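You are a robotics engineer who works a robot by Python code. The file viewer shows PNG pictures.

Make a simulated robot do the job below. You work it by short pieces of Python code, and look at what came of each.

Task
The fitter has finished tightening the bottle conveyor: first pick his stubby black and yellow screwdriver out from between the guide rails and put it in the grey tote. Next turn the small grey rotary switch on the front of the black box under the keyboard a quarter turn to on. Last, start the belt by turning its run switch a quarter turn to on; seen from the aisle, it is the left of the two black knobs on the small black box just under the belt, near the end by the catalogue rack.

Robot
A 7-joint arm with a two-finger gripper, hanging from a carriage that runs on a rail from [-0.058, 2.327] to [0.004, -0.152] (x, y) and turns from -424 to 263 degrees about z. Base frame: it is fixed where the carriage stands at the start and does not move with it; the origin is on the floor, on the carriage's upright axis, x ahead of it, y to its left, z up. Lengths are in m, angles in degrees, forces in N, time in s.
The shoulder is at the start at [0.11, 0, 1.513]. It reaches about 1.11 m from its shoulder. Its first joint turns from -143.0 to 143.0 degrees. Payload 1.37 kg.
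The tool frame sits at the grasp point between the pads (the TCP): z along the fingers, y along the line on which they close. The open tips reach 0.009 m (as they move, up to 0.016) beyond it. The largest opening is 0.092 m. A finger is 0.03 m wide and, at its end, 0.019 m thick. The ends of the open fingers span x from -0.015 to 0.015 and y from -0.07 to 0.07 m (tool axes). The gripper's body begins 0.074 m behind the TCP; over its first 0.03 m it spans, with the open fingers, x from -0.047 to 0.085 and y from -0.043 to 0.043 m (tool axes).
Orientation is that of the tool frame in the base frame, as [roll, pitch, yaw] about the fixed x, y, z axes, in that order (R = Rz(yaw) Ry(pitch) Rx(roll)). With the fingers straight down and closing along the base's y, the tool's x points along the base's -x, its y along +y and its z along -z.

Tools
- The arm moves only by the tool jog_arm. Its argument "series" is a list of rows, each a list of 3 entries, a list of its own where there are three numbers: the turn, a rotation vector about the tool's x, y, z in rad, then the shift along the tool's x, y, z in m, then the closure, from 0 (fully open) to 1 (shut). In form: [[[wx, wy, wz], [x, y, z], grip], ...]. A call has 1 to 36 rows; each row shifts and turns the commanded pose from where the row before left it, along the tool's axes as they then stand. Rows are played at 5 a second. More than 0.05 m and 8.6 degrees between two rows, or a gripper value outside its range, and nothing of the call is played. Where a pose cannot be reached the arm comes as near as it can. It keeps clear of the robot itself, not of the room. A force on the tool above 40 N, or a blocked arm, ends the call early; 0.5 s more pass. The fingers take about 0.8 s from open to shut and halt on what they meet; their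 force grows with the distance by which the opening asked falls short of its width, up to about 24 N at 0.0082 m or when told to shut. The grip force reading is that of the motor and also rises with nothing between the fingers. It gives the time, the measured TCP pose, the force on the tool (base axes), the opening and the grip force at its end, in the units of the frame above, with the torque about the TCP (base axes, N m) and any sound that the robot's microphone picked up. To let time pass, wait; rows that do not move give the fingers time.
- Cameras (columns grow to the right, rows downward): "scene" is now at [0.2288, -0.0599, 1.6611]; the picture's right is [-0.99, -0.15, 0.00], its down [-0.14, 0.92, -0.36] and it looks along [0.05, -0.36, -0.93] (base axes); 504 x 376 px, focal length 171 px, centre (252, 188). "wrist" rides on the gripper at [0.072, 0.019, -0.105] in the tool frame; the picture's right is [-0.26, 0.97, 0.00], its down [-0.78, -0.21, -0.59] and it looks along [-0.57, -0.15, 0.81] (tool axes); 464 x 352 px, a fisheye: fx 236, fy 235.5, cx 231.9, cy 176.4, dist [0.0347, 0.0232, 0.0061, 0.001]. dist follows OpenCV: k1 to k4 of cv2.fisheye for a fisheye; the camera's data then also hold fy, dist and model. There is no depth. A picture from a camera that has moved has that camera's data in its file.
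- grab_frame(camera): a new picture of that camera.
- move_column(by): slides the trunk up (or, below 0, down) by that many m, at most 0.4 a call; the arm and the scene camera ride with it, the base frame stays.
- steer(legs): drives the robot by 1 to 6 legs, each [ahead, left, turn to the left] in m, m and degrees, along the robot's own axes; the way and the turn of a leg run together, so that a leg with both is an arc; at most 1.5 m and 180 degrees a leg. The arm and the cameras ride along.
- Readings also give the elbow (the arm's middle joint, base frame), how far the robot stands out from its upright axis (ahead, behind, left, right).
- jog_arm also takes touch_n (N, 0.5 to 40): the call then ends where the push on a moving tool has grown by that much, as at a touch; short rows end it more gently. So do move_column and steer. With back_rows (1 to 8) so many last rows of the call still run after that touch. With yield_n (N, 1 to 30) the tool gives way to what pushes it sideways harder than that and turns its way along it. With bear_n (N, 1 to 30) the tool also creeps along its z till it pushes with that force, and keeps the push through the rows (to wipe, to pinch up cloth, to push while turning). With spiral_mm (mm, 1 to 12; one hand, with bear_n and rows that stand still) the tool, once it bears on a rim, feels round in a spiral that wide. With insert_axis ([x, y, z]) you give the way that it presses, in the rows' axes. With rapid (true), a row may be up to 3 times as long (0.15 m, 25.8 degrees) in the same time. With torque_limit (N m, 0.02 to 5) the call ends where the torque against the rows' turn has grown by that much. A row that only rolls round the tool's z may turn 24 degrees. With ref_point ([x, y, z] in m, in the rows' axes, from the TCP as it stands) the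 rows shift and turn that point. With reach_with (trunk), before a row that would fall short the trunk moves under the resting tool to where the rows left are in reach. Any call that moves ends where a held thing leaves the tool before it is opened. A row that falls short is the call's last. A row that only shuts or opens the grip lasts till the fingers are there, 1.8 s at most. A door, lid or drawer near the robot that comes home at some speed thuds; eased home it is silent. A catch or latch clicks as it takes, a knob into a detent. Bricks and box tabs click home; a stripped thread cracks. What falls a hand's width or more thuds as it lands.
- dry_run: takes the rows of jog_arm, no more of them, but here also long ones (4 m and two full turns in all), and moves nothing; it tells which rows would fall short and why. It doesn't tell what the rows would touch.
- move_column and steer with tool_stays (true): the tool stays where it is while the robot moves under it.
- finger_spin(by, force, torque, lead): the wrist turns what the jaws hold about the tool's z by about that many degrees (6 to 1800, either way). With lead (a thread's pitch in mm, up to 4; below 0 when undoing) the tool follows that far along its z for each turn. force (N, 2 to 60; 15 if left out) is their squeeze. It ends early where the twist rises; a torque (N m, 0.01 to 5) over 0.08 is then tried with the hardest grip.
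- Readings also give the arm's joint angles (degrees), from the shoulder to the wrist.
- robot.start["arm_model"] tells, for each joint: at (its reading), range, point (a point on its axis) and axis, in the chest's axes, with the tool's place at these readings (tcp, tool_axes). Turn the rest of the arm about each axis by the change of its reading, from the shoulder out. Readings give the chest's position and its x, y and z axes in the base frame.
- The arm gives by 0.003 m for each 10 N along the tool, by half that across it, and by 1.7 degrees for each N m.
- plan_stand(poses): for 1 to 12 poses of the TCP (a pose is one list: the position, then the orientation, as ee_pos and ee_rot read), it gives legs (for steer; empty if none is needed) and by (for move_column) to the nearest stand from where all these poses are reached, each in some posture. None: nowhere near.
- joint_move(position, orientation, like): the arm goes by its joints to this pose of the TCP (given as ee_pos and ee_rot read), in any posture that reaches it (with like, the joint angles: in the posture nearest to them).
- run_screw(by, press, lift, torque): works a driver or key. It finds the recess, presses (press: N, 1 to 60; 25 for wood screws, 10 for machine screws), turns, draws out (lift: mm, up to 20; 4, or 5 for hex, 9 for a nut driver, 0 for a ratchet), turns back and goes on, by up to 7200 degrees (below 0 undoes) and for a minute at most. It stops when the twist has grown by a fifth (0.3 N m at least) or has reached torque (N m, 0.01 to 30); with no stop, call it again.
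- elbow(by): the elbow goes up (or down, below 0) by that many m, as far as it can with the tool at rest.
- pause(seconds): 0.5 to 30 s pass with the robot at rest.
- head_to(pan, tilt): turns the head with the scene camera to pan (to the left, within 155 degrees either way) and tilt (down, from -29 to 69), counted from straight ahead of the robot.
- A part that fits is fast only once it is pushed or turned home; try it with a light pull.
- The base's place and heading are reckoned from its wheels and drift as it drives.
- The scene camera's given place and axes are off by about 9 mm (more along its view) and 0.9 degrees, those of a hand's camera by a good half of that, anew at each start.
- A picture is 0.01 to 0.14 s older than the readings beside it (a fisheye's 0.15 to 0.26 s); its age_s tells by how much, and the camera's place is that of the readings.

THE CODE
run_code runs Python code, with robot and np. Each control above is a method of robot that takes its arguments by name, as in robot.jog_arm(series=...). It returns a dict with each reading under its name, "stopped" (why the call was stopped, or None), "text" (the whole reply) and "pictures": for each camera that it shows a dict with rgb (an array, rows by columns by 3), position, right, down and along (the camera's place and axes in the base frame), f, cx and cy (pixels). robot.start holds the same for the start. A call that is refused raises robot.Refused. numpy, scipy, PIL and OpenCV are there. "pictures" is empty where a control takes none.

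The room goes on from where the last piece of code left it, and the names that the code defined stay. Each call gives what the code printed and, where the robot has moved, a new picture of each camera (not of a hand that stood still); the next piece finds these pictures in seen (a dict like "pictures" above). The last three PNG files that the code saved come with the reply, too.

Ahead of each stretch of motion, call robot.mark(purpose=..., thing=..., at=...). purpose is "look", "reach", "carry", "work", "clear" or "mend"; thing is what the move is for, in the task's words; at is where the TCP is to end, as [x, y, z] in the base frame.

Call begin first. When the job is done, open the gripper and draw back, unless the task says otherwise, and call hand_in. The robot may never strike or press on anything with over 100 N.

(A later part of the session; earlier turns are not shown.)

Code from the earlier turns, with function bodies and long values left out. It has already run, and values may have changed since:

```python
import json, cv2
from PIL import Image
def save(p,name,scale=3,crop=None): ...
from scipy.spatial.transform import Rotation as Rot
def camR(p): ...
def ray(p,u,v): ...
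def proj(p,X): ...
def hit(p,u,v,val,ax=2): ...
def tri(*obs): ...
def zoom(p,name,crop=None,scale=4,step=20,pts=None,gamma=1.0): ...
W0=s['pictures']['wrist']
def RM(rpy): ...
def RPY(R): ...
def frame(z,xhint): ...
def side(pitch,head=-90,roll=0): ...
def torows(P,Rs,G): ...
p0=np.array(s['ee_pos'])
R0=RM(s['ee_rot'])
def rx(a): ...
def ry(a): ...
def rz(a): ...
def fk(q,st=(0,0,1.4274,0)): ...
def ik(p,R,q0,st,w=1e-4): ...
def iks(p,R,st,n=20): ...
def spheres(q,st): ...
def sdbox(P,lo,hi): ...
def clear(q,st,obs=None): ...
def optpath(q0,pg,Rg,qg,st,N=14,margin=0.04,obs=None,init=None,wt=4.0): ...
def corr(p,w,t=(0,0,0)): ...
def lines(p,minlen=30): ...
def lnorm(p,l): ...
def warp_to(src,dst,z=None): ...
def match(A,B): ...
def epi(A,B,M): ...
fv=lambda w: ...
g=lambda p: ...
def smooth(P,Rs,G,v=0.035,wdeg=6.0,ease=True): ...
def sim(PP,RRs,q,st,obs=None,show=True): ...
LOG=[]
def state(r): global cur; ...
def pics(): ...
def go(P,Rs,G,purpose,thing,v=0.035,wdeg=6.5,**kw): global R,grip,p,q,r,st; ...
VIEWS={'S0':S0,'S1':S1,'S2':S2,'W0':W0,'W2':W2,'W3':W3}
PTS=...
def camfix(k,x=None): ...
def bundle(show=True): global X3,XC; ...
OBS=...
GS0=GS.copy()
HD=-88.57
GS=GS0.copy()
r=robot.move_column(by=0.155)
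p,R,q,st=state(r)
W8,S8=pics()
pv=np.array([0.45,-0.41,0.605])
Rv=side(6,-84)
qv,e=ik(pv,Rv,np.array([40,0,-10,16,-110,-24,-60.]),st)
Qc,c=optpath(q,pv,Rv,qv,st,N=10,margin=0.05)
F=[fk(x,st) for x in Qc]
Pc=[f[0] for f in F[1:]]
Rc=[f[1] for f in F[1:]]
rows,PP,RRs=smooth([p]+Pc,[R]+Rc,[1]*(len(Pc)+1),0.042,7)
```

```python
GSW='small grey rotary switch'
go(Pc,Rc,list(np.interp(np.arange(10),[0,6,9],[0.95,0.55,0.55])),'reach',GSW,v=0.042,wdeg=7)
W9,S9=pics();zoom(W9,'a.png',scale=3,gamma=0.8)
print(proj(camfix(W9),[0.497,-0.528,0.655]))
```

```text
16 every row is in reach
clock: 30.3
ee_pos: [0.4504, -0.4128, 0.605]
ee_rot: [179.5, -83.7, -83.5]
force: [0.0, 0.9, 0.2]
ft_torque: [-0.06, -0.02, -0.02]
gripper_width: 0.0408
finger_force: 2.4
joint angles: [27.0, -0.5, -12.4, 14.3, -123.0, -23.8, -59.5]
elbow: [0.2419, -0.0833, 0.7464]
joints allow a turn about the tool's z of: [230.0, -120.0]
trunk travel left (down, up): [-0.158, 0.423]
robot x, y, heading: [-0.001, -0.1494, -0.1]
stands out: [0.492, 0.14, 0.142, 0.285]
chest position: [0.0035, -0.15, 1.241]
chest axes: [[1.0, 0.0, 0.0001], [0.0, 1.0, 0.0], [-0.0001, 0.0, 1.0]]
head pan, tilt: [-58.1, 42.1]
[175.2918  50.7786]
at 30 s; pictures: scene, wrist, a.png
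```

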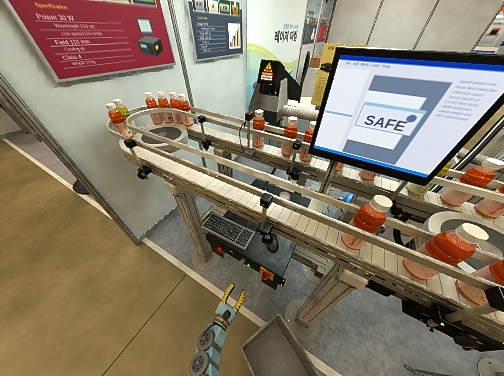

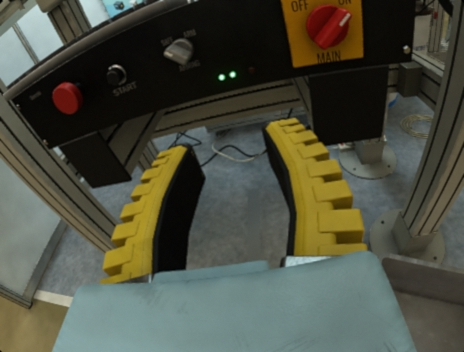

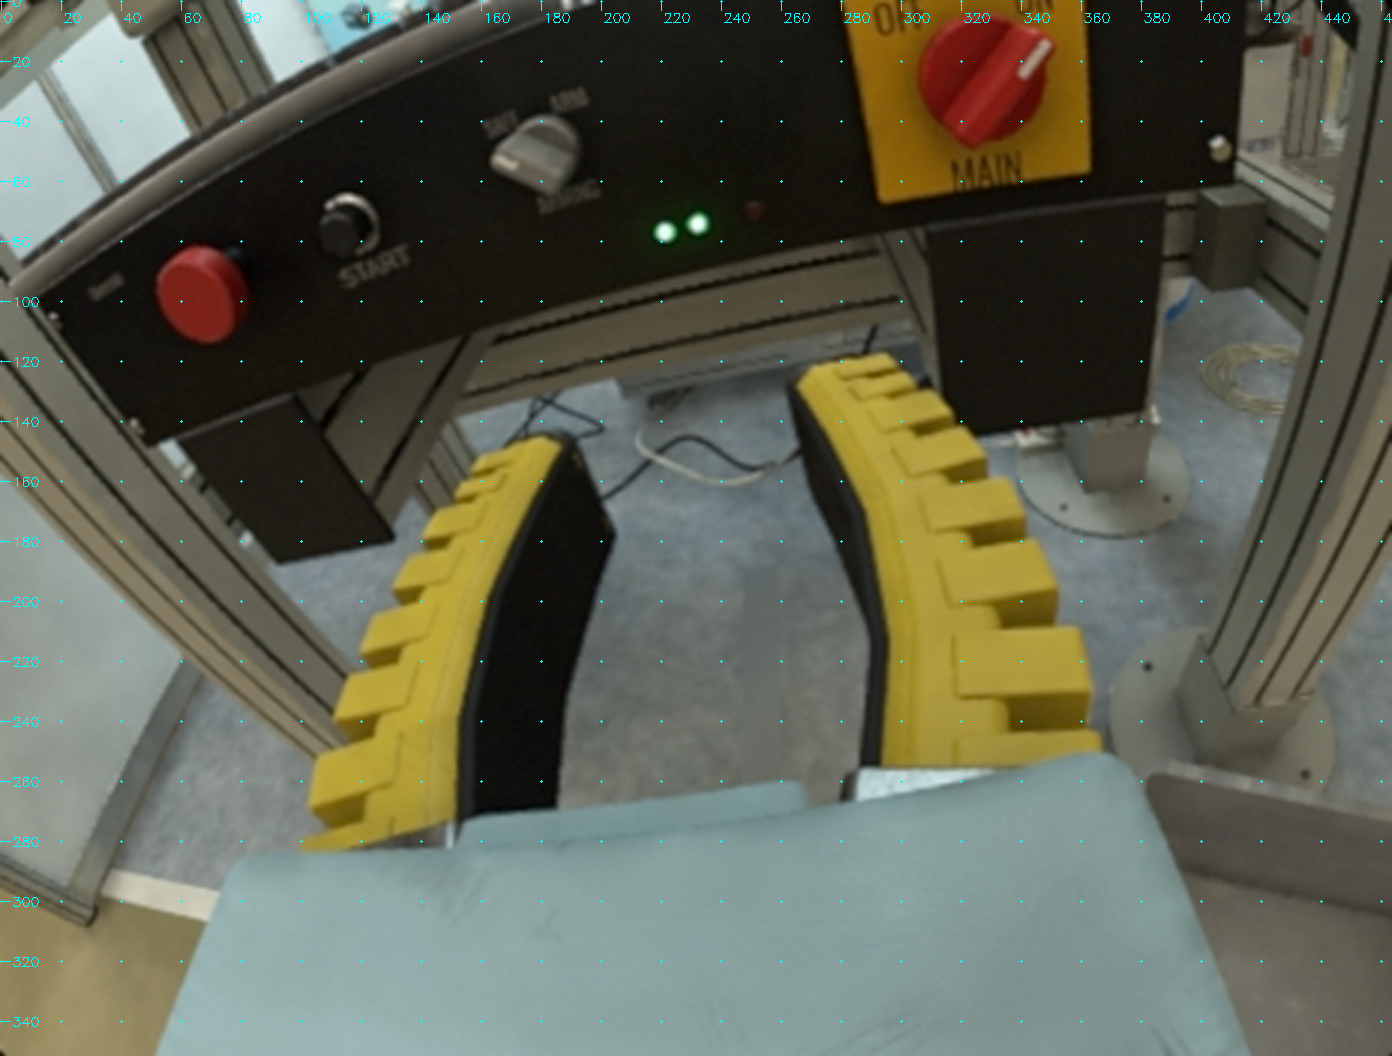

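```python
VIEWS['W9']=W9;VIEWS['S9']=S9
PTS['red']['W9']=(66.5,97.5);PTS['grey']['W9']=(177,53)
PTS['scrBR']={'W9':(406,49.5),'S1':(286,272)}
PTS['scrBL']={'W9':(45,141.5),'S7':(202,225)}
PTS['scrTL']={'W9':(18,106.5),'S7':(199.7,217)}
PTS['yelBR']={'W9':(363,57),'S7':(275.5,267),'S1':(279.3,268.6)}
PTS['led1']={'W9':(221.3,76.7),'S1':(259,257)}
PTS['led2']={'W9':(232.3,74),'S1':(261,258)}
bundle(['red','grey','scrBR','scrBL','scrTL','yelBR','led1','led2'])
UX=np.array([-np.cos(np.radians(1.43)),-np.sin(np.radians(1.43)),0]);NZ=side(0,HD)[:,2]
def rect(C,c,name,half=0.05,px=900,gamma=0.6):
    a=(np.arange(px)-px/2+.5)/(px/2)*half;uu,vv=np.meshgrid(a,a)
    X=np.array(c)+uu.reshape(-1,1)*UX-vv.reshape(-1,1)*np.array([0,0,1.])
    m=proj(C,X).reshape(px,px,2).astype(np.float32)
    im=cv2.remap((255*(np.asarray(C['rgb'])/255.)**gamma).astype(np.uint8),m[...,0],m[...,1],cv2.INTER_CUBIC)
    for g_ in np.arange(-half,half+1e-6,0.01):
        for h_ in np.arange(-half,half+1e-6,0.01): cv2.circle(im,(int(px/2+g_/half*px/2),int(px/2+h_/half*px/2)),3 if abs(g_)+abs(h_)<1e-5 else 1,(0,255,255),-1)
    Image.fromarray(im).save(name)
def hitn(C,u,v,c):
    o,d=ray(C,u,v);return o+d*((np.array(c)-o)@NZ)/(d@NZ)
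C9=camfix('W9');pan=(X3['yelBR']+X3['led1']+X3['led2']+X3['scrBL'])/4
cb=hitn(C9,182,49,pan);print('base',cb)
rect(C9,cb,'a.png');zoom(W9,'b.png',(145,20,215,85),14,10,gamma=0.6)
```

```text
scene [-0.7751  1.0909 -0.3169] [ 0.0002  0.0043 -0.0162] wrist [-1.2566 -0.6091  0.0944] [0.0033 0.0001 0.0004] sd [0.1827 0.1972 0.1556] [0.0023 0.0016 0.0016]
red [ 0.6322 -0.5163  0.6561] [0.003 0.002 0.002] {'S0': [0.2, -0.2], 'S1': [0.3, -0.1], 'S6': [0.4, 0.0], 'S7': [0.4, -0.1], 'W9': [-0.2, 0.1]}
grey [ 0.497  -0.5287  0.6525] [0.002 0.003 0.002] {'S0': [-0.4, -0.1], 'S1': [-0.2, 0.1], 'S6': [0.2, -0.3], 'S7': [-0.2, 0.2], 'W9': [0.1, -0.0]}
scrBR [ 0.2831 -0.5415  0.6146] [0.004 0.005 0.003] {'W9': [-0.1, -0.0], 'S1': [0.2, 0.5]}
scrBL [ 0.7476 -0.5354  0.61  ] [0.005 0.004 0.002] {'W9': [-0.1, 0.1], 'S7': [0.4, -0.1]}
scrTL [ 0.7499 -0.5363  0.6745] [0.005 0.003 0.002] {'W9': [-0.0, 0.0], 'S7': [0.1, -0.0]}
yelBR [ 0.3291 -0.5415  0.6107] [0.002 0.003 0.002] {'W9': [0.1, 0.0], 'S7': [-0.1, -0.3], 'S1': [-0.1, 0.1]}
led1 [ 0.4677 -0.5394  0.6156] [0.002 0.006 0.003] {'W9': [-0.1, 0.0], 'S1': [0.8, 0.2]}
led2 [ 0.4565 -0.539   0.6158] [0.002 0.006 0.003] {'W9': [-0.0, 0.0], 'S1': [0.3, 0.1]}
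base [ 0.4949 -0.5389  0.6528]
at 30 s; pictures: a.png, b.png
```

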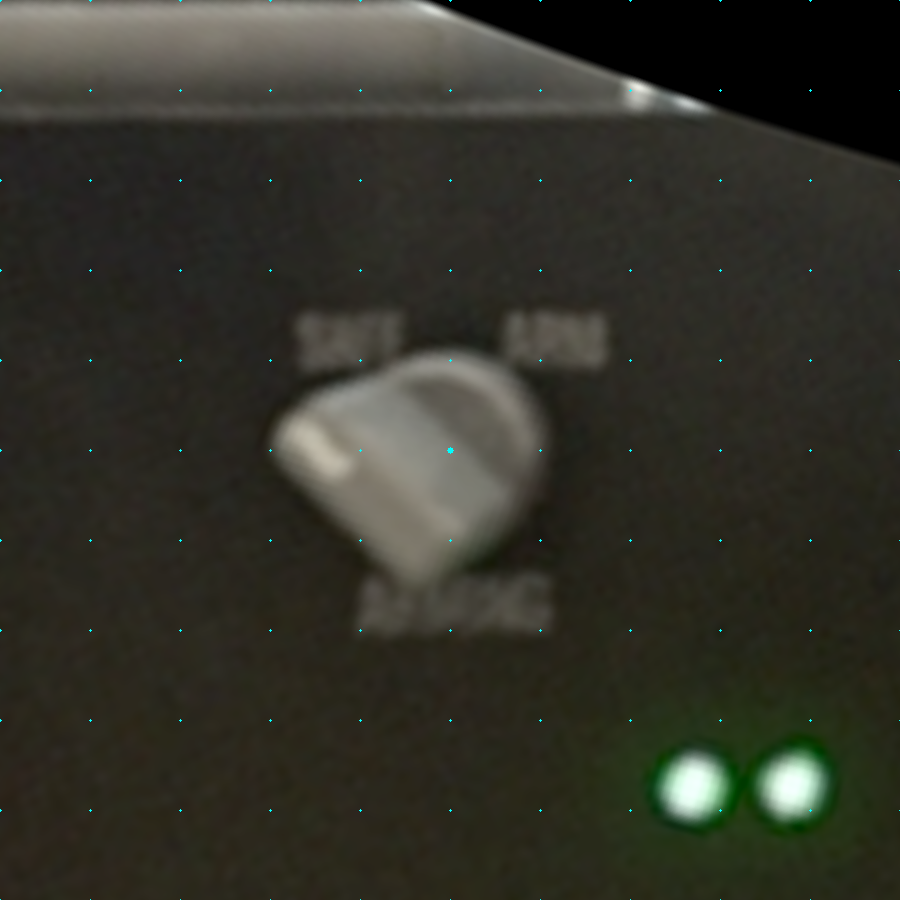

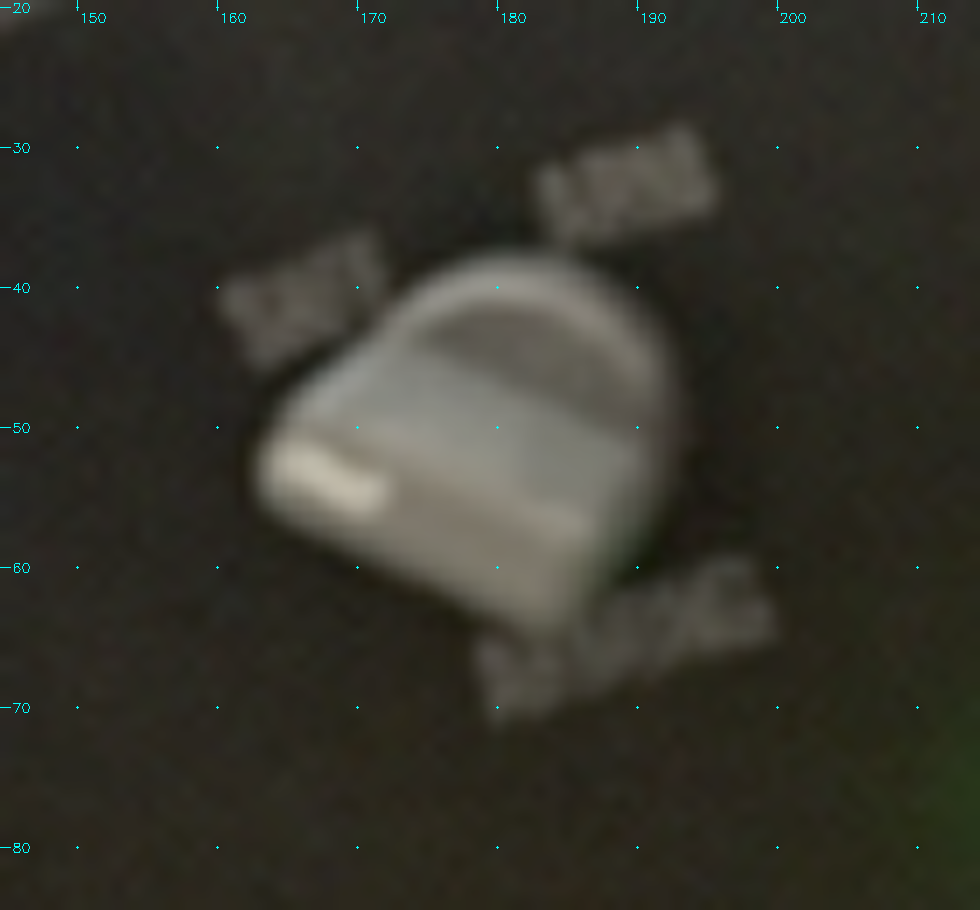

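```python
cG=cb+0.0005*UX
go([cG-0.10*NZ+[-0.012,0,-0.012],cG-0.062*NZ],[side(2,HD+1,-30),side(0,HD,-45)],[0.6,0.65],'reach',GSW,v=0.03,wdeg=7.5)
W10,S10=pics();zoom(W10,'a.png',scale=3,gamma=0.8)
C10=camfix(W10);rect(C10,cG,'b.png');zoom(W10,'c.png',(180,75,270,155),12,10,gamma=0.6)
```

```text
9 every row is in reach
clock: 32.5
ee_pos: [0.4922, -0.4747, 0.6535]
ee_rot: [90.0, -44.9, 1.5]
force: [-0.3, 0.4, -0.6]
ft_torque: [-0.01, -0.01, 0.02]
gripper_width: 0.0335
finger_force: 2.6
joint angles: [32.5, 3.2, -11.9, 11.8, -125.0, -25.6, -104.8]
elbow: [0.3036, -0.1313, 0.7593]
joints allow a turn about the tool's z of: [280.0, -70.0]
trunk travel left (down, up): [-0.158, 0.423]
robot x, y, heading: [-0.001, -0.1494, -0.1]
stands out: [0.551, 0.14, 0.107, 0.344]
chest position: [0.0032, -0.1499, 1.241]
chest axes: [[1.0, 0.0, -0.0002], [0.0, 1.0, 0.0001], [0.0002, -0.0001, 1.0]]
head pan, tilt: [-58.1, 42.1]
at 32 s; pictures: scene, wrist, a.png, b.png, c.png
```

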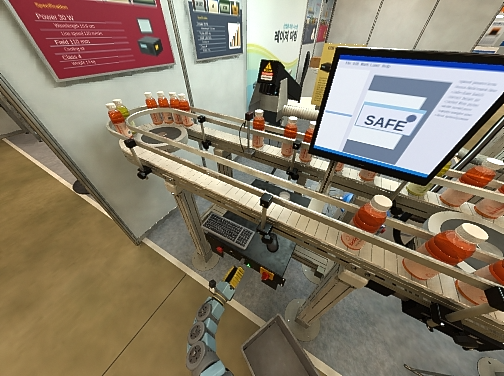

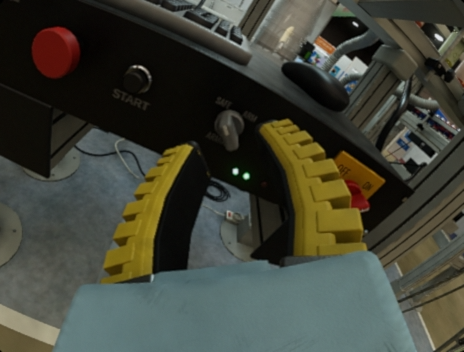

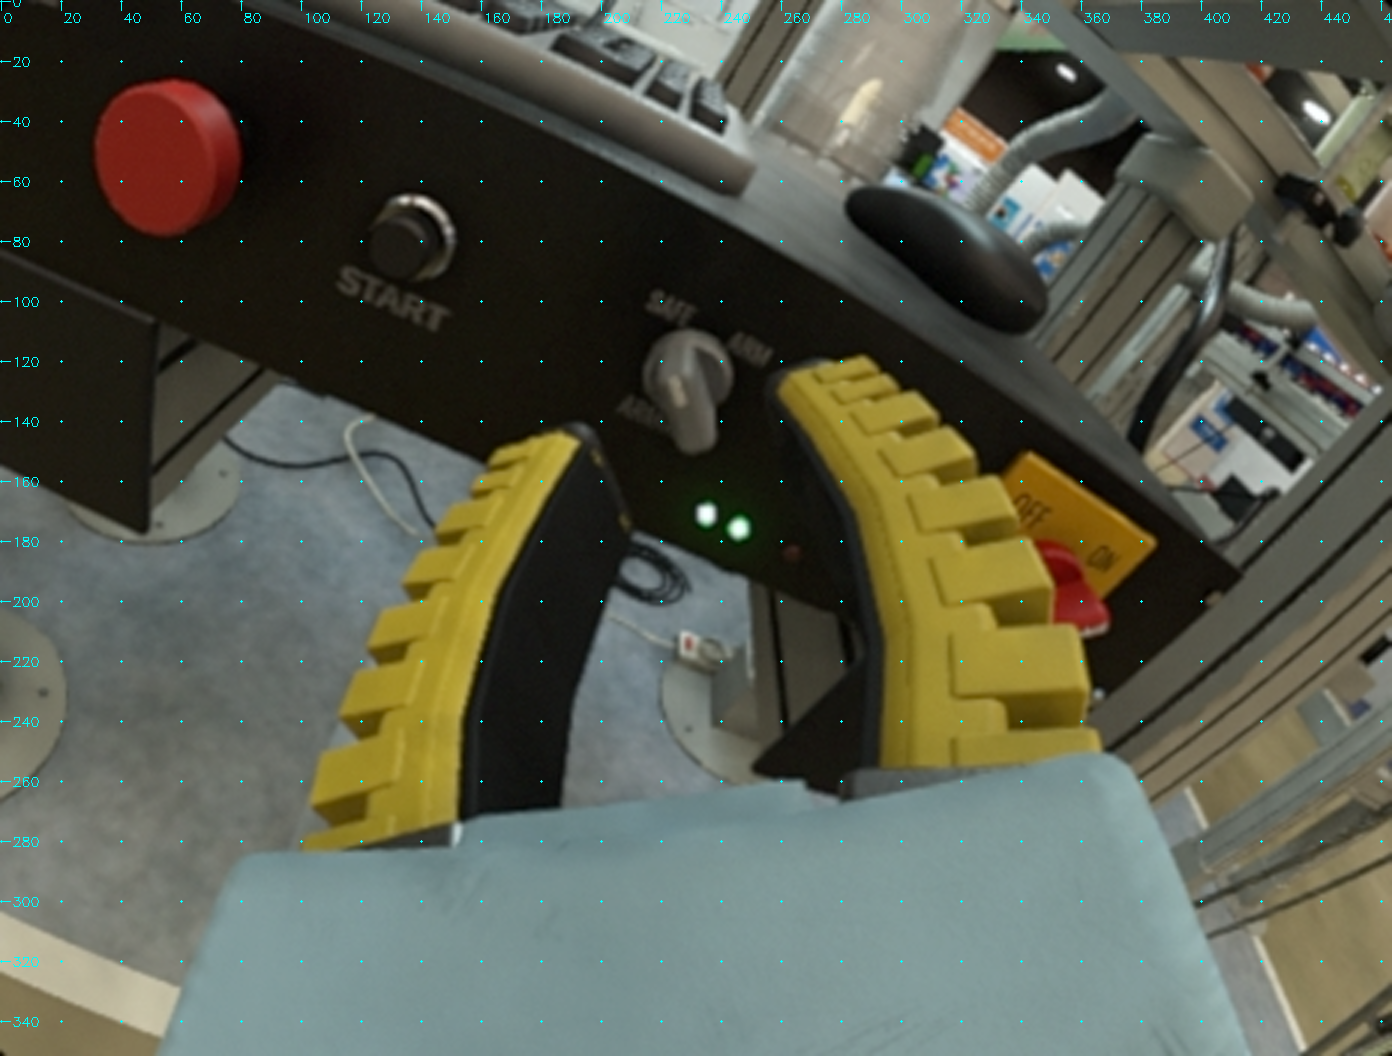

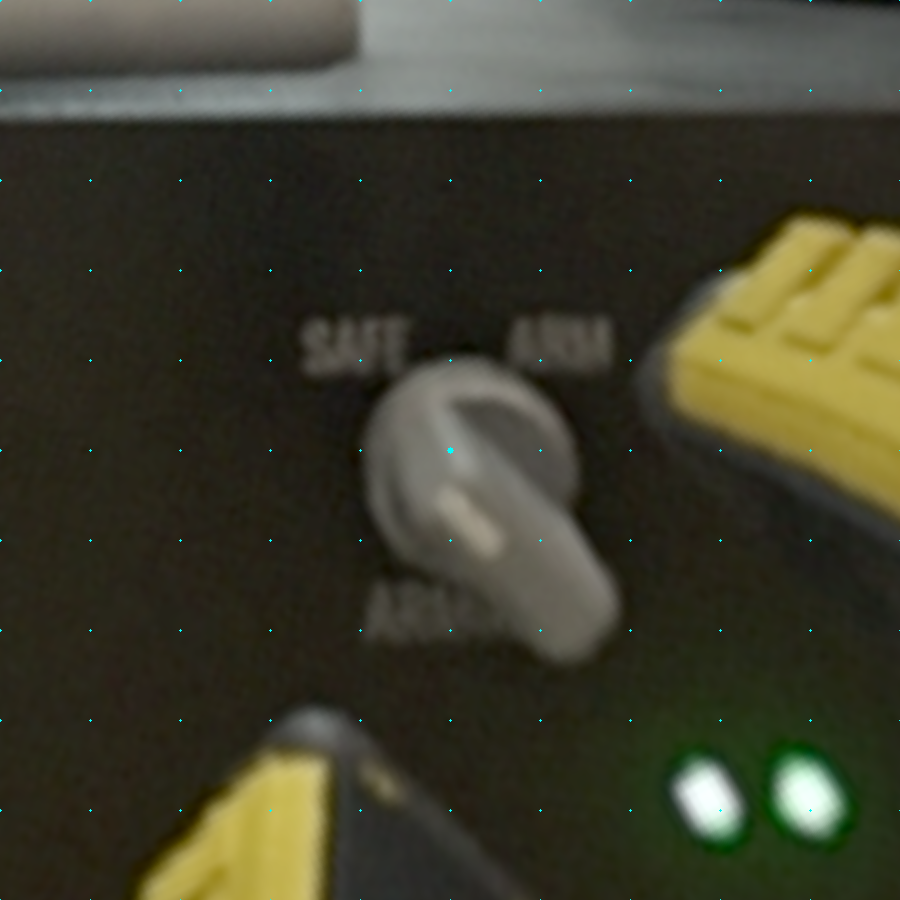

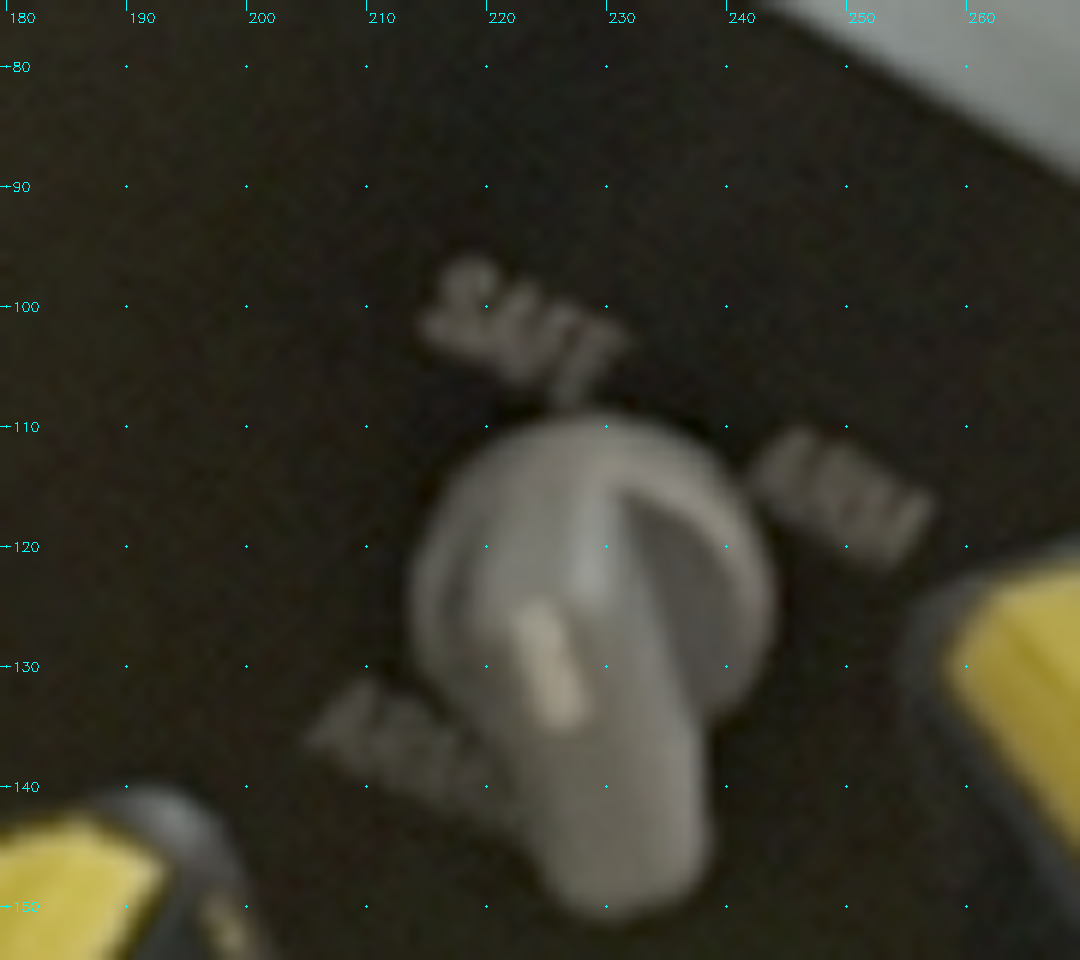

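```python
VIEWS['W10']=W10
PTS['led1']['W10']=(235,170.8);PTS['led2']['W10']=(246,175.5)
PTS['safe']={'W9':(166,40.8),'W10':(223,102)};PTS['arm']={'W9':(189.2,32.8),'W10':(249.5,116)}
PTS['mark']={'W9':(168.2,53.4),'W10':(225.3,129.8)}
PTS['start']={'W9':(124.3,88.7),'W10':(130.7,99.3)}
PTS['kbdF']['W10']=(250,53)
PTS['blk']={'W9':(131,179.3),'W10':(49,177)}
bundle(['safe','arm','mark','led1','led2','start','blk','kbdF'])
C9=camfix('W9');C10=camfix('W10');pan=(X3['safe']+X3['arm'])/2
print('bar height',(pan-X3['mark'])@NZ)
for nm,X in (('base9',hitn(C9,182,49.3,pan-0.002*NZ)),('base10',hitn(C10,228.8,123.7,pan-0.002*NZ)),('front9',hitn(C9,174.7,57,X3['mark'])),('front10',hitn(C10,228.2,137.7,X3['mark'])),('labels',pan),('mark',X3['mark'])):
    print(nm,X,'tool',R.T@(X-p))
# where the shut finger tips meet, as seen by this camera
c=camfix('W8');r8=[l for l in LOG if abs(l['clock']-26.6)<.01][0];p8=np.array(r8['ee_pos']);R8=RM(r8['ee_rot'])
for u in ((225,140),(236.5,177)):
    o,d=ray(c,*u);o=R8.T@(o-p8);d=R8.T@d;print(o+d*(0.015-o[2])/d[2])
```

```text
scene [-0.7647  1.0918 -0.3123] [ 0.001   0.0045 -0.017 ] wrist [-1.2516 -0.6201  0.0963] [ 0.0038 -0.0004  0.0003] sd [0.1347 0.1697 0.1465] [0.0011 0.0013 0.0011]
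kbdF [ 0.5039 -0.5646  0.704 ] [0.001 0.003 0.001] {'S1': [0.3, 0.5], 'S6': [0.3, -0.0], 'S7': [0.1, 0.1], 'W10': [-0.1, -0.1]}
led1 [ 0.4666 -0.537   0.6167] [0.001 0.002 0.001] {'W9': [-0.1, 0.1], 'S1': [0.7, 0.5], 'W10': [0.1, -0.1]}
led2 [ 0.4556 -0.5375  0.6168] [0.001 0.002 0.001] {'W9': [-0.0, -0.0], 'S1': [0.2, 0.3], 'W10': [-0.0, -0.0]}
safe [ 0.5051 -0.5369  0.6659] [0.001 0.003 0.001] {'W9': [-0.0, 0.0], 'W10': [0.0, -0.0]}
arm [ 0.4822 -0.5384  0.6656] [0.001 0.003 0.001] {'W9': [-0.0, 0.1], 'W10': [0.1, -0.0]}
mark [ 0.4973 -0.5115  0.6579] [0.001 0.002 0.001] {'W9': [0.0, -0.0], 'W10': [-0.0, 0.0]}
start [ 0.569  -0.5348  0.6357] [0.001 0.003 0.001] {'W9': [0.0, -0.2], 'W10': [-0.1, 0.1]}
blk [ 0.6361 -0.5325  0.5116] [0.002 0.003 0.003] {'W9': [-0.0, 0.0], 'W10': [0.0, -0.0]}
bar height 0.02598054409560175
base9 [ 0.4932 -0.5356  0.6535] tool [-0.0005  0.0005  0.0609]
base10 [ 0.493  -0.5356  0.6532] tool [-0.0008  0.0003  0.0609]
front9 [ 0.4932 -0.5116  0.6532] tool [-0.0002 -0.0002  0.037 ]
front10 [ 0.4927 -0.5117  0.6537] tool [-0.0001  0.0005  0.037 ]
labels [ 0.4936 -0.5376  0.6658] tool [0.0085 0.0088 0.0629]
mark [ 0.4973 -0.5115  0.6579] tool [0.006  0.0002 0.037 ]
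Traceback (most recent call last):
  File "code31", line 15, in <module>
    c=camfix('W8');r8=[l for l in LOG if abs(l['clock']-26.6)<.01][0];p8=np.array(r8['ee_pos']);R8=RM(r8['ee_rot'])
  File "code15", line 23, in camfix
    v=VIEWS[k] if isinstance(k,str) else k
      ~~~~~^^^
KeyError: 'W8'
at 32 s; pictures: none, as the robot has not moved
```

```python
c=camfix(W8);r8=[l for l in LOG if abs(l['clock']-26.6)<.01][0];p8=np.array(r8['ee_pos']);R8=RM(r8['ee_rot'])
for u in ((225,138),(236.5,177)):
    o,d=ray(c,*u);o=R8.T@(o-p8);d=R8.T@d;print([o+d*(z-o[2])/d[2] for z in (0.009,0.016)])
# collar top: corner where bar flank meets the collar's face
print(tri((C9,173,44),(C10,231,115.5)));X=tri((C9,173,44),(C10,231,115.5))[0];print((pan-X)@NZ)
```

```text
[array([0.0134, 0.0021, 0.009 ]), array([0.0099, 0.0009, 0.016 ])]
[array([-0.0141,  0.0013,  0.009 ]), array([-0.0193,  0.    ,  0.016 ])]
(array([ 0.4963, -0.528 ,  0.6623]), [0.0004, 0.0004])
0.009570006726469998
at 32 s; pictures: none, as the robot has not moved
```

```python
g_=robot.grab_frame(camera='wrist');print(g_['text'])
OFFP=R0.T@(W0['position']-p0);OFFR=R0.T@camR(W0)
def settle():
    global p,R
    w=robot.grab_frame(camera='wrist')['pictures']['wrist']
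    U,_,Vt=np.linalg.svd(camR(w)@OFFR.T);R=U@Vt;p=w['position']-R@OFFP;return p,RPY(R)
print(p,settle())
cG=np.array([0.4931,-0.5376,0.6534])
go([cG-0.0242*NZ],[side(0,HD,-45)],[0.7],'reach',GSW,v=0.012)
print(settle(),(cG-p)@NZ)
W11,S11=pics();zoom(W11,'a.png',(140,90,330,260),6,10,gamma=0.7)
```

```text
taken
[ 0.4922 -0.4747  0.6535] (array([ 0.4921, -0.4774,  0.6554]), array([ 90.0986, -44.8293,   1.2931]))
6 every row is in reach
clock: 34.1
ee_pos: [0.4928, -0.5105, 0.6509]
ee_rot: [89.9, -44.9, 1.5]
force: [0.2, 0.1, 0.4]
ft_torque: [0.0, -0.01, 0.02]
gripper_width: 0.0302
finger_force: 2.5
joint angles: [33.8, 4.1, -10.2, 11.2, -122.7, -24.6, -103.9]
elbow: [0.3095, -0.1614, 0.759]
joints allow a turn about the tool's z of: [280.0, -70.0]
trunk travel left (down, up): [-0.158, 0.423]
robot x, y, heading: [-0.001, -0.1494, -0.1]
stands out: [0.552, 0.14, 0.107, 0.38]
chest position: [0.0033, -0.1499, 1.241]
chest axes: [[1.0, 0.0, -0.0001], [0.0, 1.0, 0.0001], [0.0001, -0.0001, 1.0]]
head pan, tilt: [-58.1, 42.1]
(array([ 0.495 , -0.5136,  0.655 ]), array([ 89.8937, -44.8583,   1.4738])) 0.023898184701962002
at 34 s; pictures: scene, wrist, a.png
```

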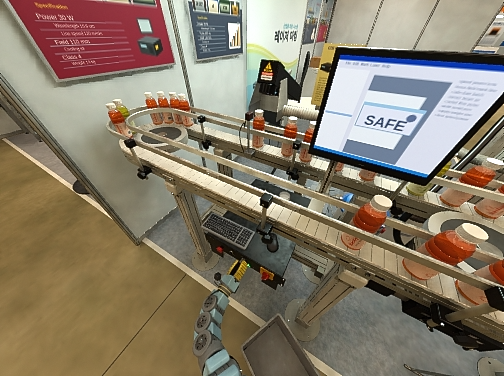

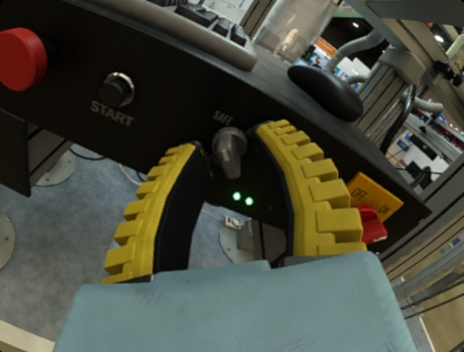

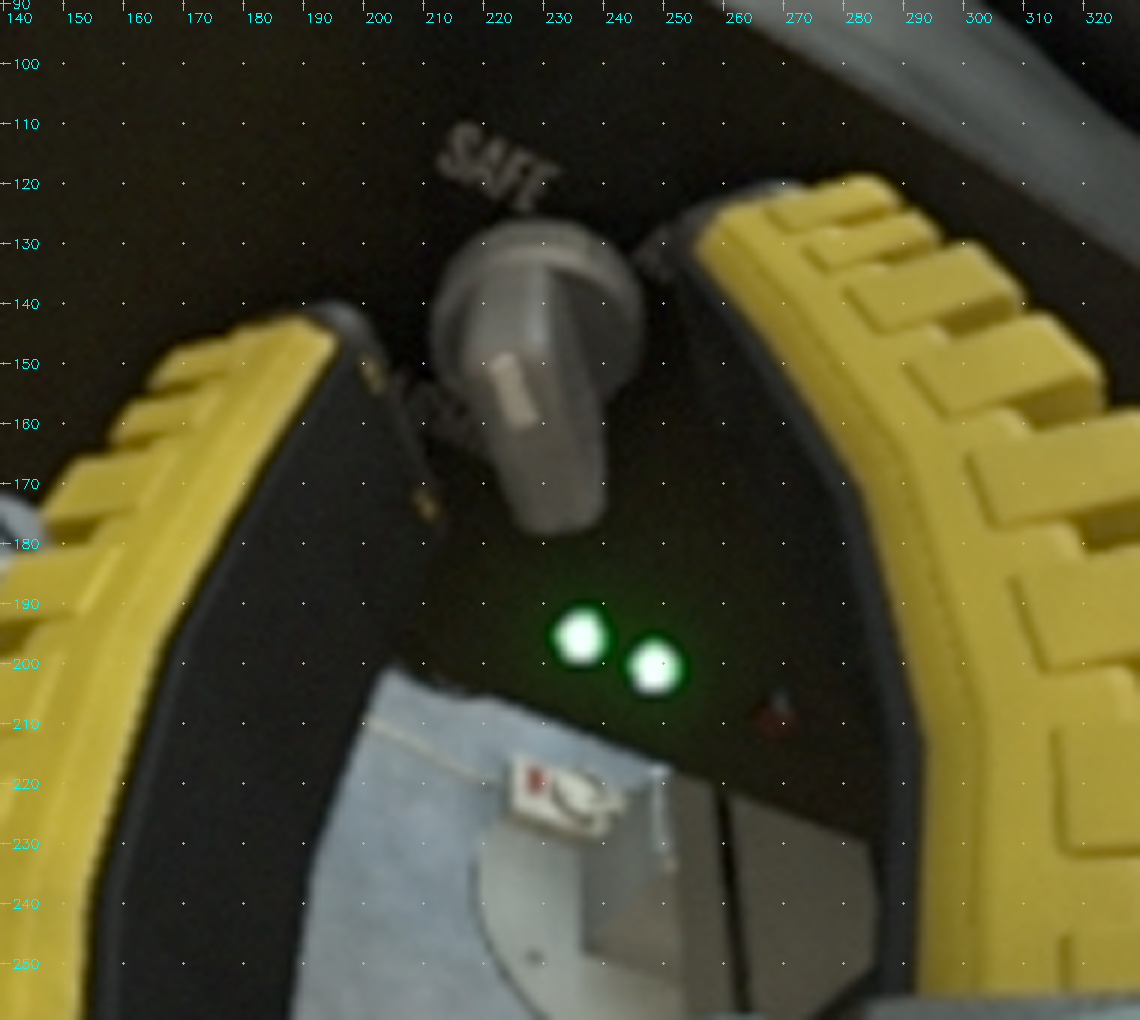

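```python
VIEWS['W11']=W11;C11=camfix('W11')
print(settle())
for n,u in (('mark',(225,154.5)),('led1',(236.3,195.6)),('led2',(248.3,200.6)),('safe',(222.5,118))):
    X,e=tri((C9,*PTS[n]['W9']),(C11,*u));print(n,X,e,proj(C11,X3[n])-u,R.T@(X-p))
for nm,X in (('base',hitn(C11,229,142.5,pan-0.002*NZ)),('front',hitn(C11,228.3,163.8,X3['mark']))): print(nm,X,R.T@(X-p))
for l in LOG[-3:]:
    w=l['pictures'].get('wrist');print(l['ee_pos'],None if w is None else w['position']-RM(l['ee_rot'])@OFFP, fk(np.array(l['joint angles']),(*l['chest position'],0))[0])
```

```text
(array([ 0.495 , -0.5136,  0.655 ]), array([ 89.8937, -44.8583,   1.4738]))
mark [ 0.4991 -0.5167  0.6576] [0.0006, 0.0006] [1.961  6.5747] [ 0.0047 -0.001   0.0031]
led1 [ 0.4676 -0.5427  0.6153] [0.0004, 0.0004] [1.5922 4.5478] [-0.048  -0.0083  0.0283]
led2 [ 0.4565 -0.5434  0.6151] [0.0003, 0.0003] [2.0885 4.457 ] [-0.056  -0.0006  0.0288]
safe [ 0.5069 -0.542   0.6658] [0.0006, 0.0006] [1.3768 5.1449] [ 0.0155 -0.0002  0.0287]
base [ 0.4963 -0.5356  0.6565] [0.0016 0.0006 0.0219]
front [ 0.4958 -0.5116  0.6568] [ 0.0019  0.0007 -0.002 ]
[0.4504, -0.4128, 0.605] None [ 0.4516 -0.4124  0.6047]
[0.4922, -0.4747, 0.6535] None [ 0.4906 -0.4771  0.6534]
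[0.4928, -0.5105, 0.6509] None [ 0.4939 -0.511   0.6496]
at 34 s; pictures: none, as the robot has not moved
```

```python
def place(W,pt):
    U,_,Vt=np.linalg.svd(camR(W)@OFFR.T);Rr=U@Vt;o=dict(W);o['position']=np.array(pt)+Rr@OFFP;return camfix(o),Rr
t10=np.array([0.4929,-0.4769,0.6528]);t9=t10-[0.0425,-0.0641,0.0478];t11=t10+[0.0004,-0.036,-0.002]
D9,_=place(W9,t9);D10,_=place(W10,t10);D11,R11=place(W11,t11)
for n,u in (('mark',(225,154.5)),('led1',(236.3,195.6)),('led2',(248.3,200.6)),('safe',(222.5,118))):
    X,e=tri((D9,*PTS[n]['W9']),(D10,*PTS[n]['W10']),(D11,*u));print(n,X,e,R11.T@(X-t11))
X,e=tri((D9,174.7,57),(D10,228.2,137.7),(D11,228.3,163.8));print('front',e,R11.T@(X-t11))
X,e=tri((D9,182,49.3),(D10,228.8,123.7),(D11,229,142.5));print('base',e,R11.T@(X-t11))
```

```text
mark [ 0.4982 -0.5125  0.6547] [0.0013, 0.0004, 0.0011] [ 0.0062 -0.0007 -0.0003]
led1 [ 0.467  -0.5389  0.6126] [0.0011, 0.0004, 0.001] [-0.0461 -0.0081  0.0253]
led2 [ 0.456  -0.5396  0.6125] [0.0012, 0.0007, 0.0009] [-0.054  -0.0004  0.0258]
safe [ 0.5059 -0.5373  0.6628] [0.0012, 0.0002, 0.001] [0.0169 0.     0.0247]
front [0.0016, 0.0006, 0.0012] [-0.0001 -0.0008 -0.0003]
base [0.0011, 0.0005, 0.0011] [-0.0005 -0.0007  0.024 ]
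at 34 s; pictures: none, as the robot has not moved
```

```python
robot.mark(purpose='reach',thing=GSW,at=(cG-0.023*NZ).tolist())
r=robot.jog_arm(series=[[[0,0,0],[0,-0.0003,0.0015],0.85],[[0,0,0],[0,0,0],1.0]]);print(r['text']);p,R,q,st=state(r);grip=1.0
if r['stopped'] is None and 0.002<r['gripper_width']<0.015 and np.linalg.norm(r['force'])<12:
    robot.mark(purpose='work',thing=GSW,at=p.tolist())
    steps=[4,7]+[8.5]*8+[6,4,2]
    r=robot.jog_arm(series=[[[0,0,float(np.radians(a))],[0,0,0],1.0] for a in steps],torque_limit=0.5);print(r['text']);p,R,q,st=state(r)
    print('roll',np.degrees(Rot.from_matrix(side(0,HD).T@R).as_rotvec()))
W12,S12=pics();zoom(W12,'a.png',scale=3,gamma=0.7)
```

```text
clock: 34.8
ee_pos: [0.4943, -0.5102, 0.6498]
ee_rot: [89.6, -45.1, 1.9]
force: [3.5, 1.2, -0.3]
ft_torque: [0.14, 0.05, -0.07]
gripper_width: 0.0023
finger_force: 24.2
joint angles: [33.6, 4.2, -10.0, 11.0, -122.7, -24.7, -103.1]
elbow: [0.3127, -0.1618, 0.757]
joints allow a turn about the tool's z of: [280.0, -70.0]
trunk travel left (down, up): [-0.158, 0.423]
robot x, y, heading: [-0.001, -0.1493, -0.1]
stands out: [0.553, 0.14, 0.108, 0.378]
chest position: [0.0036, -0.1495, 1.241]
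chest axes: [[1.0, 0.0001, 0.0002], [-0.0001, 1.0, 0.0005], [-0.0002, -0.0005, 1.0]]
head pan, tilt: [-58.1, 42.1]
clock: 37.7
ee_pos: [0.4948, -0.5103, 0.6496]
ee_rot: [-89.8, -44.1, -178.5]
force: [4.0, 2.0, 0.2]
ft_torque: [0.08, 0.3, 0.1]
gripper_width: 0.0028
finger_force: 24.1
joint angles: [24.8, 4.4, -6.4, 11.7, -112.4, -25.2, -14.4]
elbow: [0.303, -0.1652, 0.7537]
joints allow a turn about the tool's z of: [180.0, -160.0]
trunk travel left (down, up): [-0.158, 0.423]
robot x, y, heading: [-0.001, -0.1494, -0.1]
stands out: [0.553, 0.139, 0.103, 0.378]
chest position: [0.0041, -0.1488, 1.2417]
chest axes: [[1.0, 0.0, 0.0006], [0.0, 1.0, 0.0007], [-0.0006, -0.0007, 1.0]]
head pan, tilt: [-58.1, 42.1]
heard: click
roll [ 0.2554  0.0521 45.9   ]
at 38 s; pictures: scene, wrist, a.png
```

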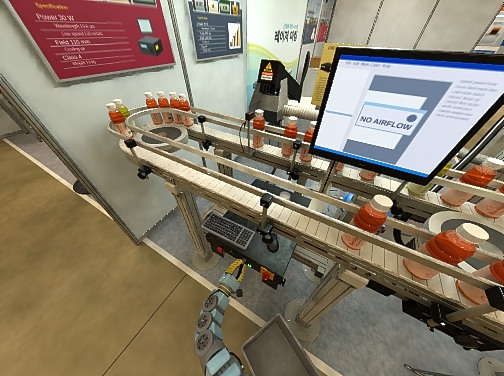

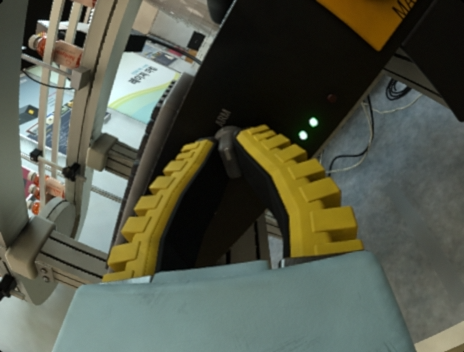

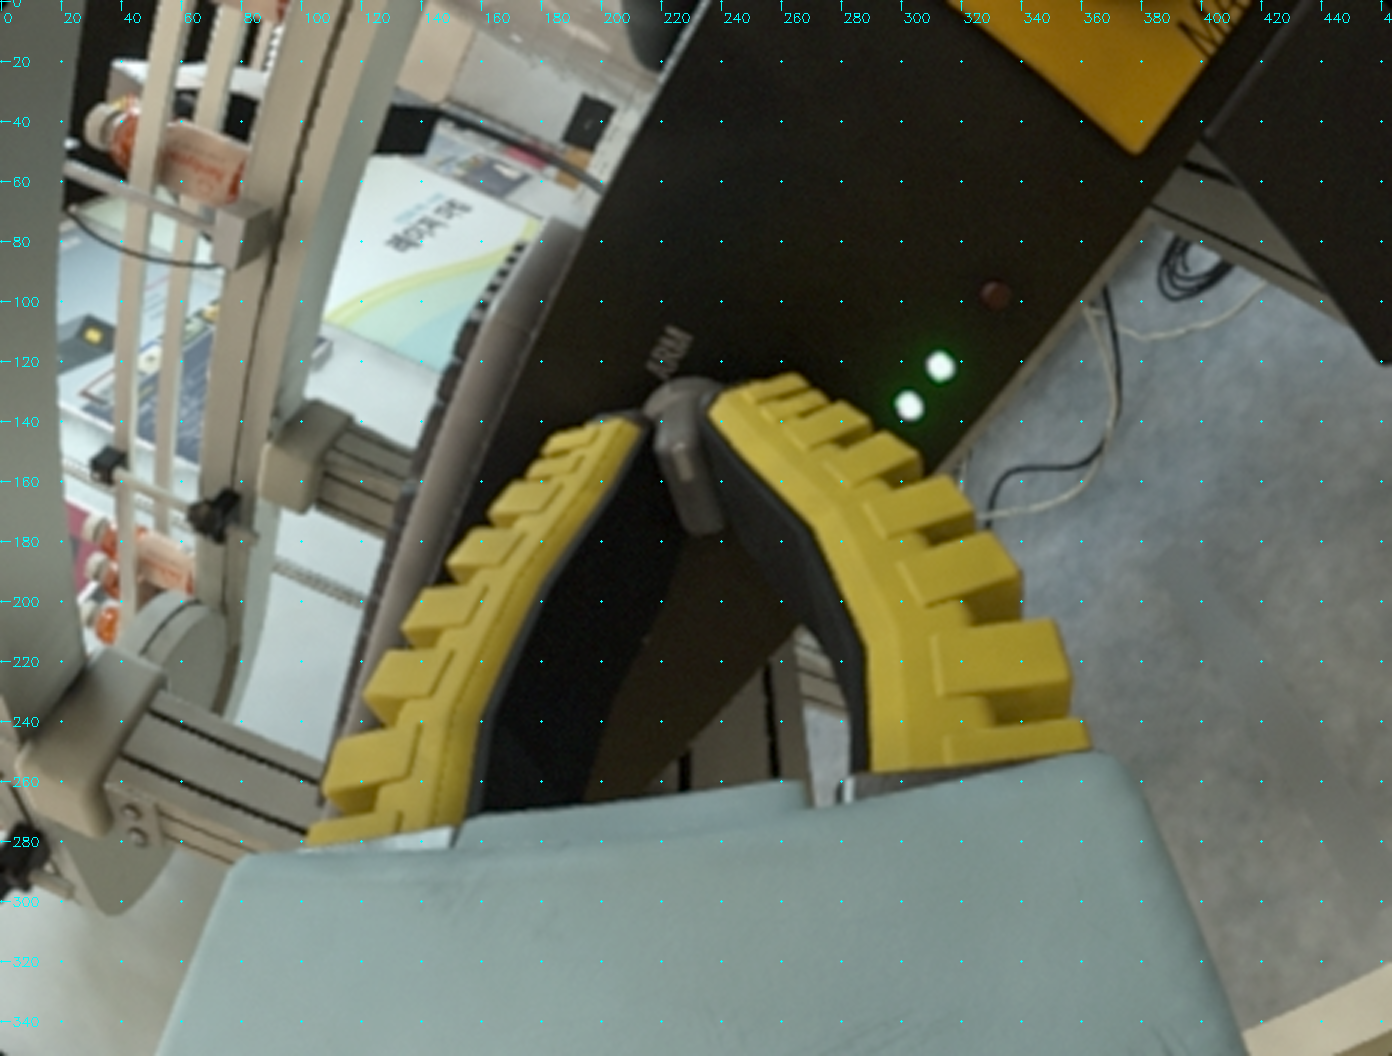

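```python
zoom(S12,'c.png',(300,35,504,190),6,20)
robot.mark(purpose='clear',thing=GSW,at=(p-0.085*NZ).tolist())
rows=[[[0,0,0],[0,0,0],0.68]]+[[[0,0,0],[0,0,-d],0.68] for d in (0.008,0.017,0.025,0.022,0.013)]
r=robot.jog_arm(series=rows);print(r['text']);p,R,q,st=state(r);grip=0.68
W13,S13=pics();rect(camfix(W13),cG,'a.png',half=0.06);zoom(S13,'b.png',(220,20,504,190),5,20)
```

```text
clock: 40.5
ee_pos: [0.4905, -0.4267, 0.6501]
ee_rot: [-89.4, -43.8, -178.9]
force: [0.4, 0.7, 0.3]
ft_torque: [0.03, -0.02, -0.01]
gripper_width: 0.03
finger_force: 3.8
joint angles: [18.0, 3.2, -9.4, 12.5, -114.4, -28.3, -15.4]
elbow: [0.2896, -0.1103, 0.7512]
joints allow a turn about the tool's z of: [190.0, -160.0]
trunk travel left (down, up): [-0.158, 0.423]
robot x, y, heading: [-0.001, -0.1494, -0.1]
stands out: [0.549, 0.14, 0.107, 0.297]
chest position: [0.0042, -0.1495, 1.2417]
chest axes: [[1.0, 0.0, 0.0001], [0.0, 1.0, -0.0001], [-0.0001, 0.0001, 1.0]]
head pan, tilt: [-58.1, 42.1]
at 40 s; pictures: scene, wrist, c.png, a.png, b.png
```

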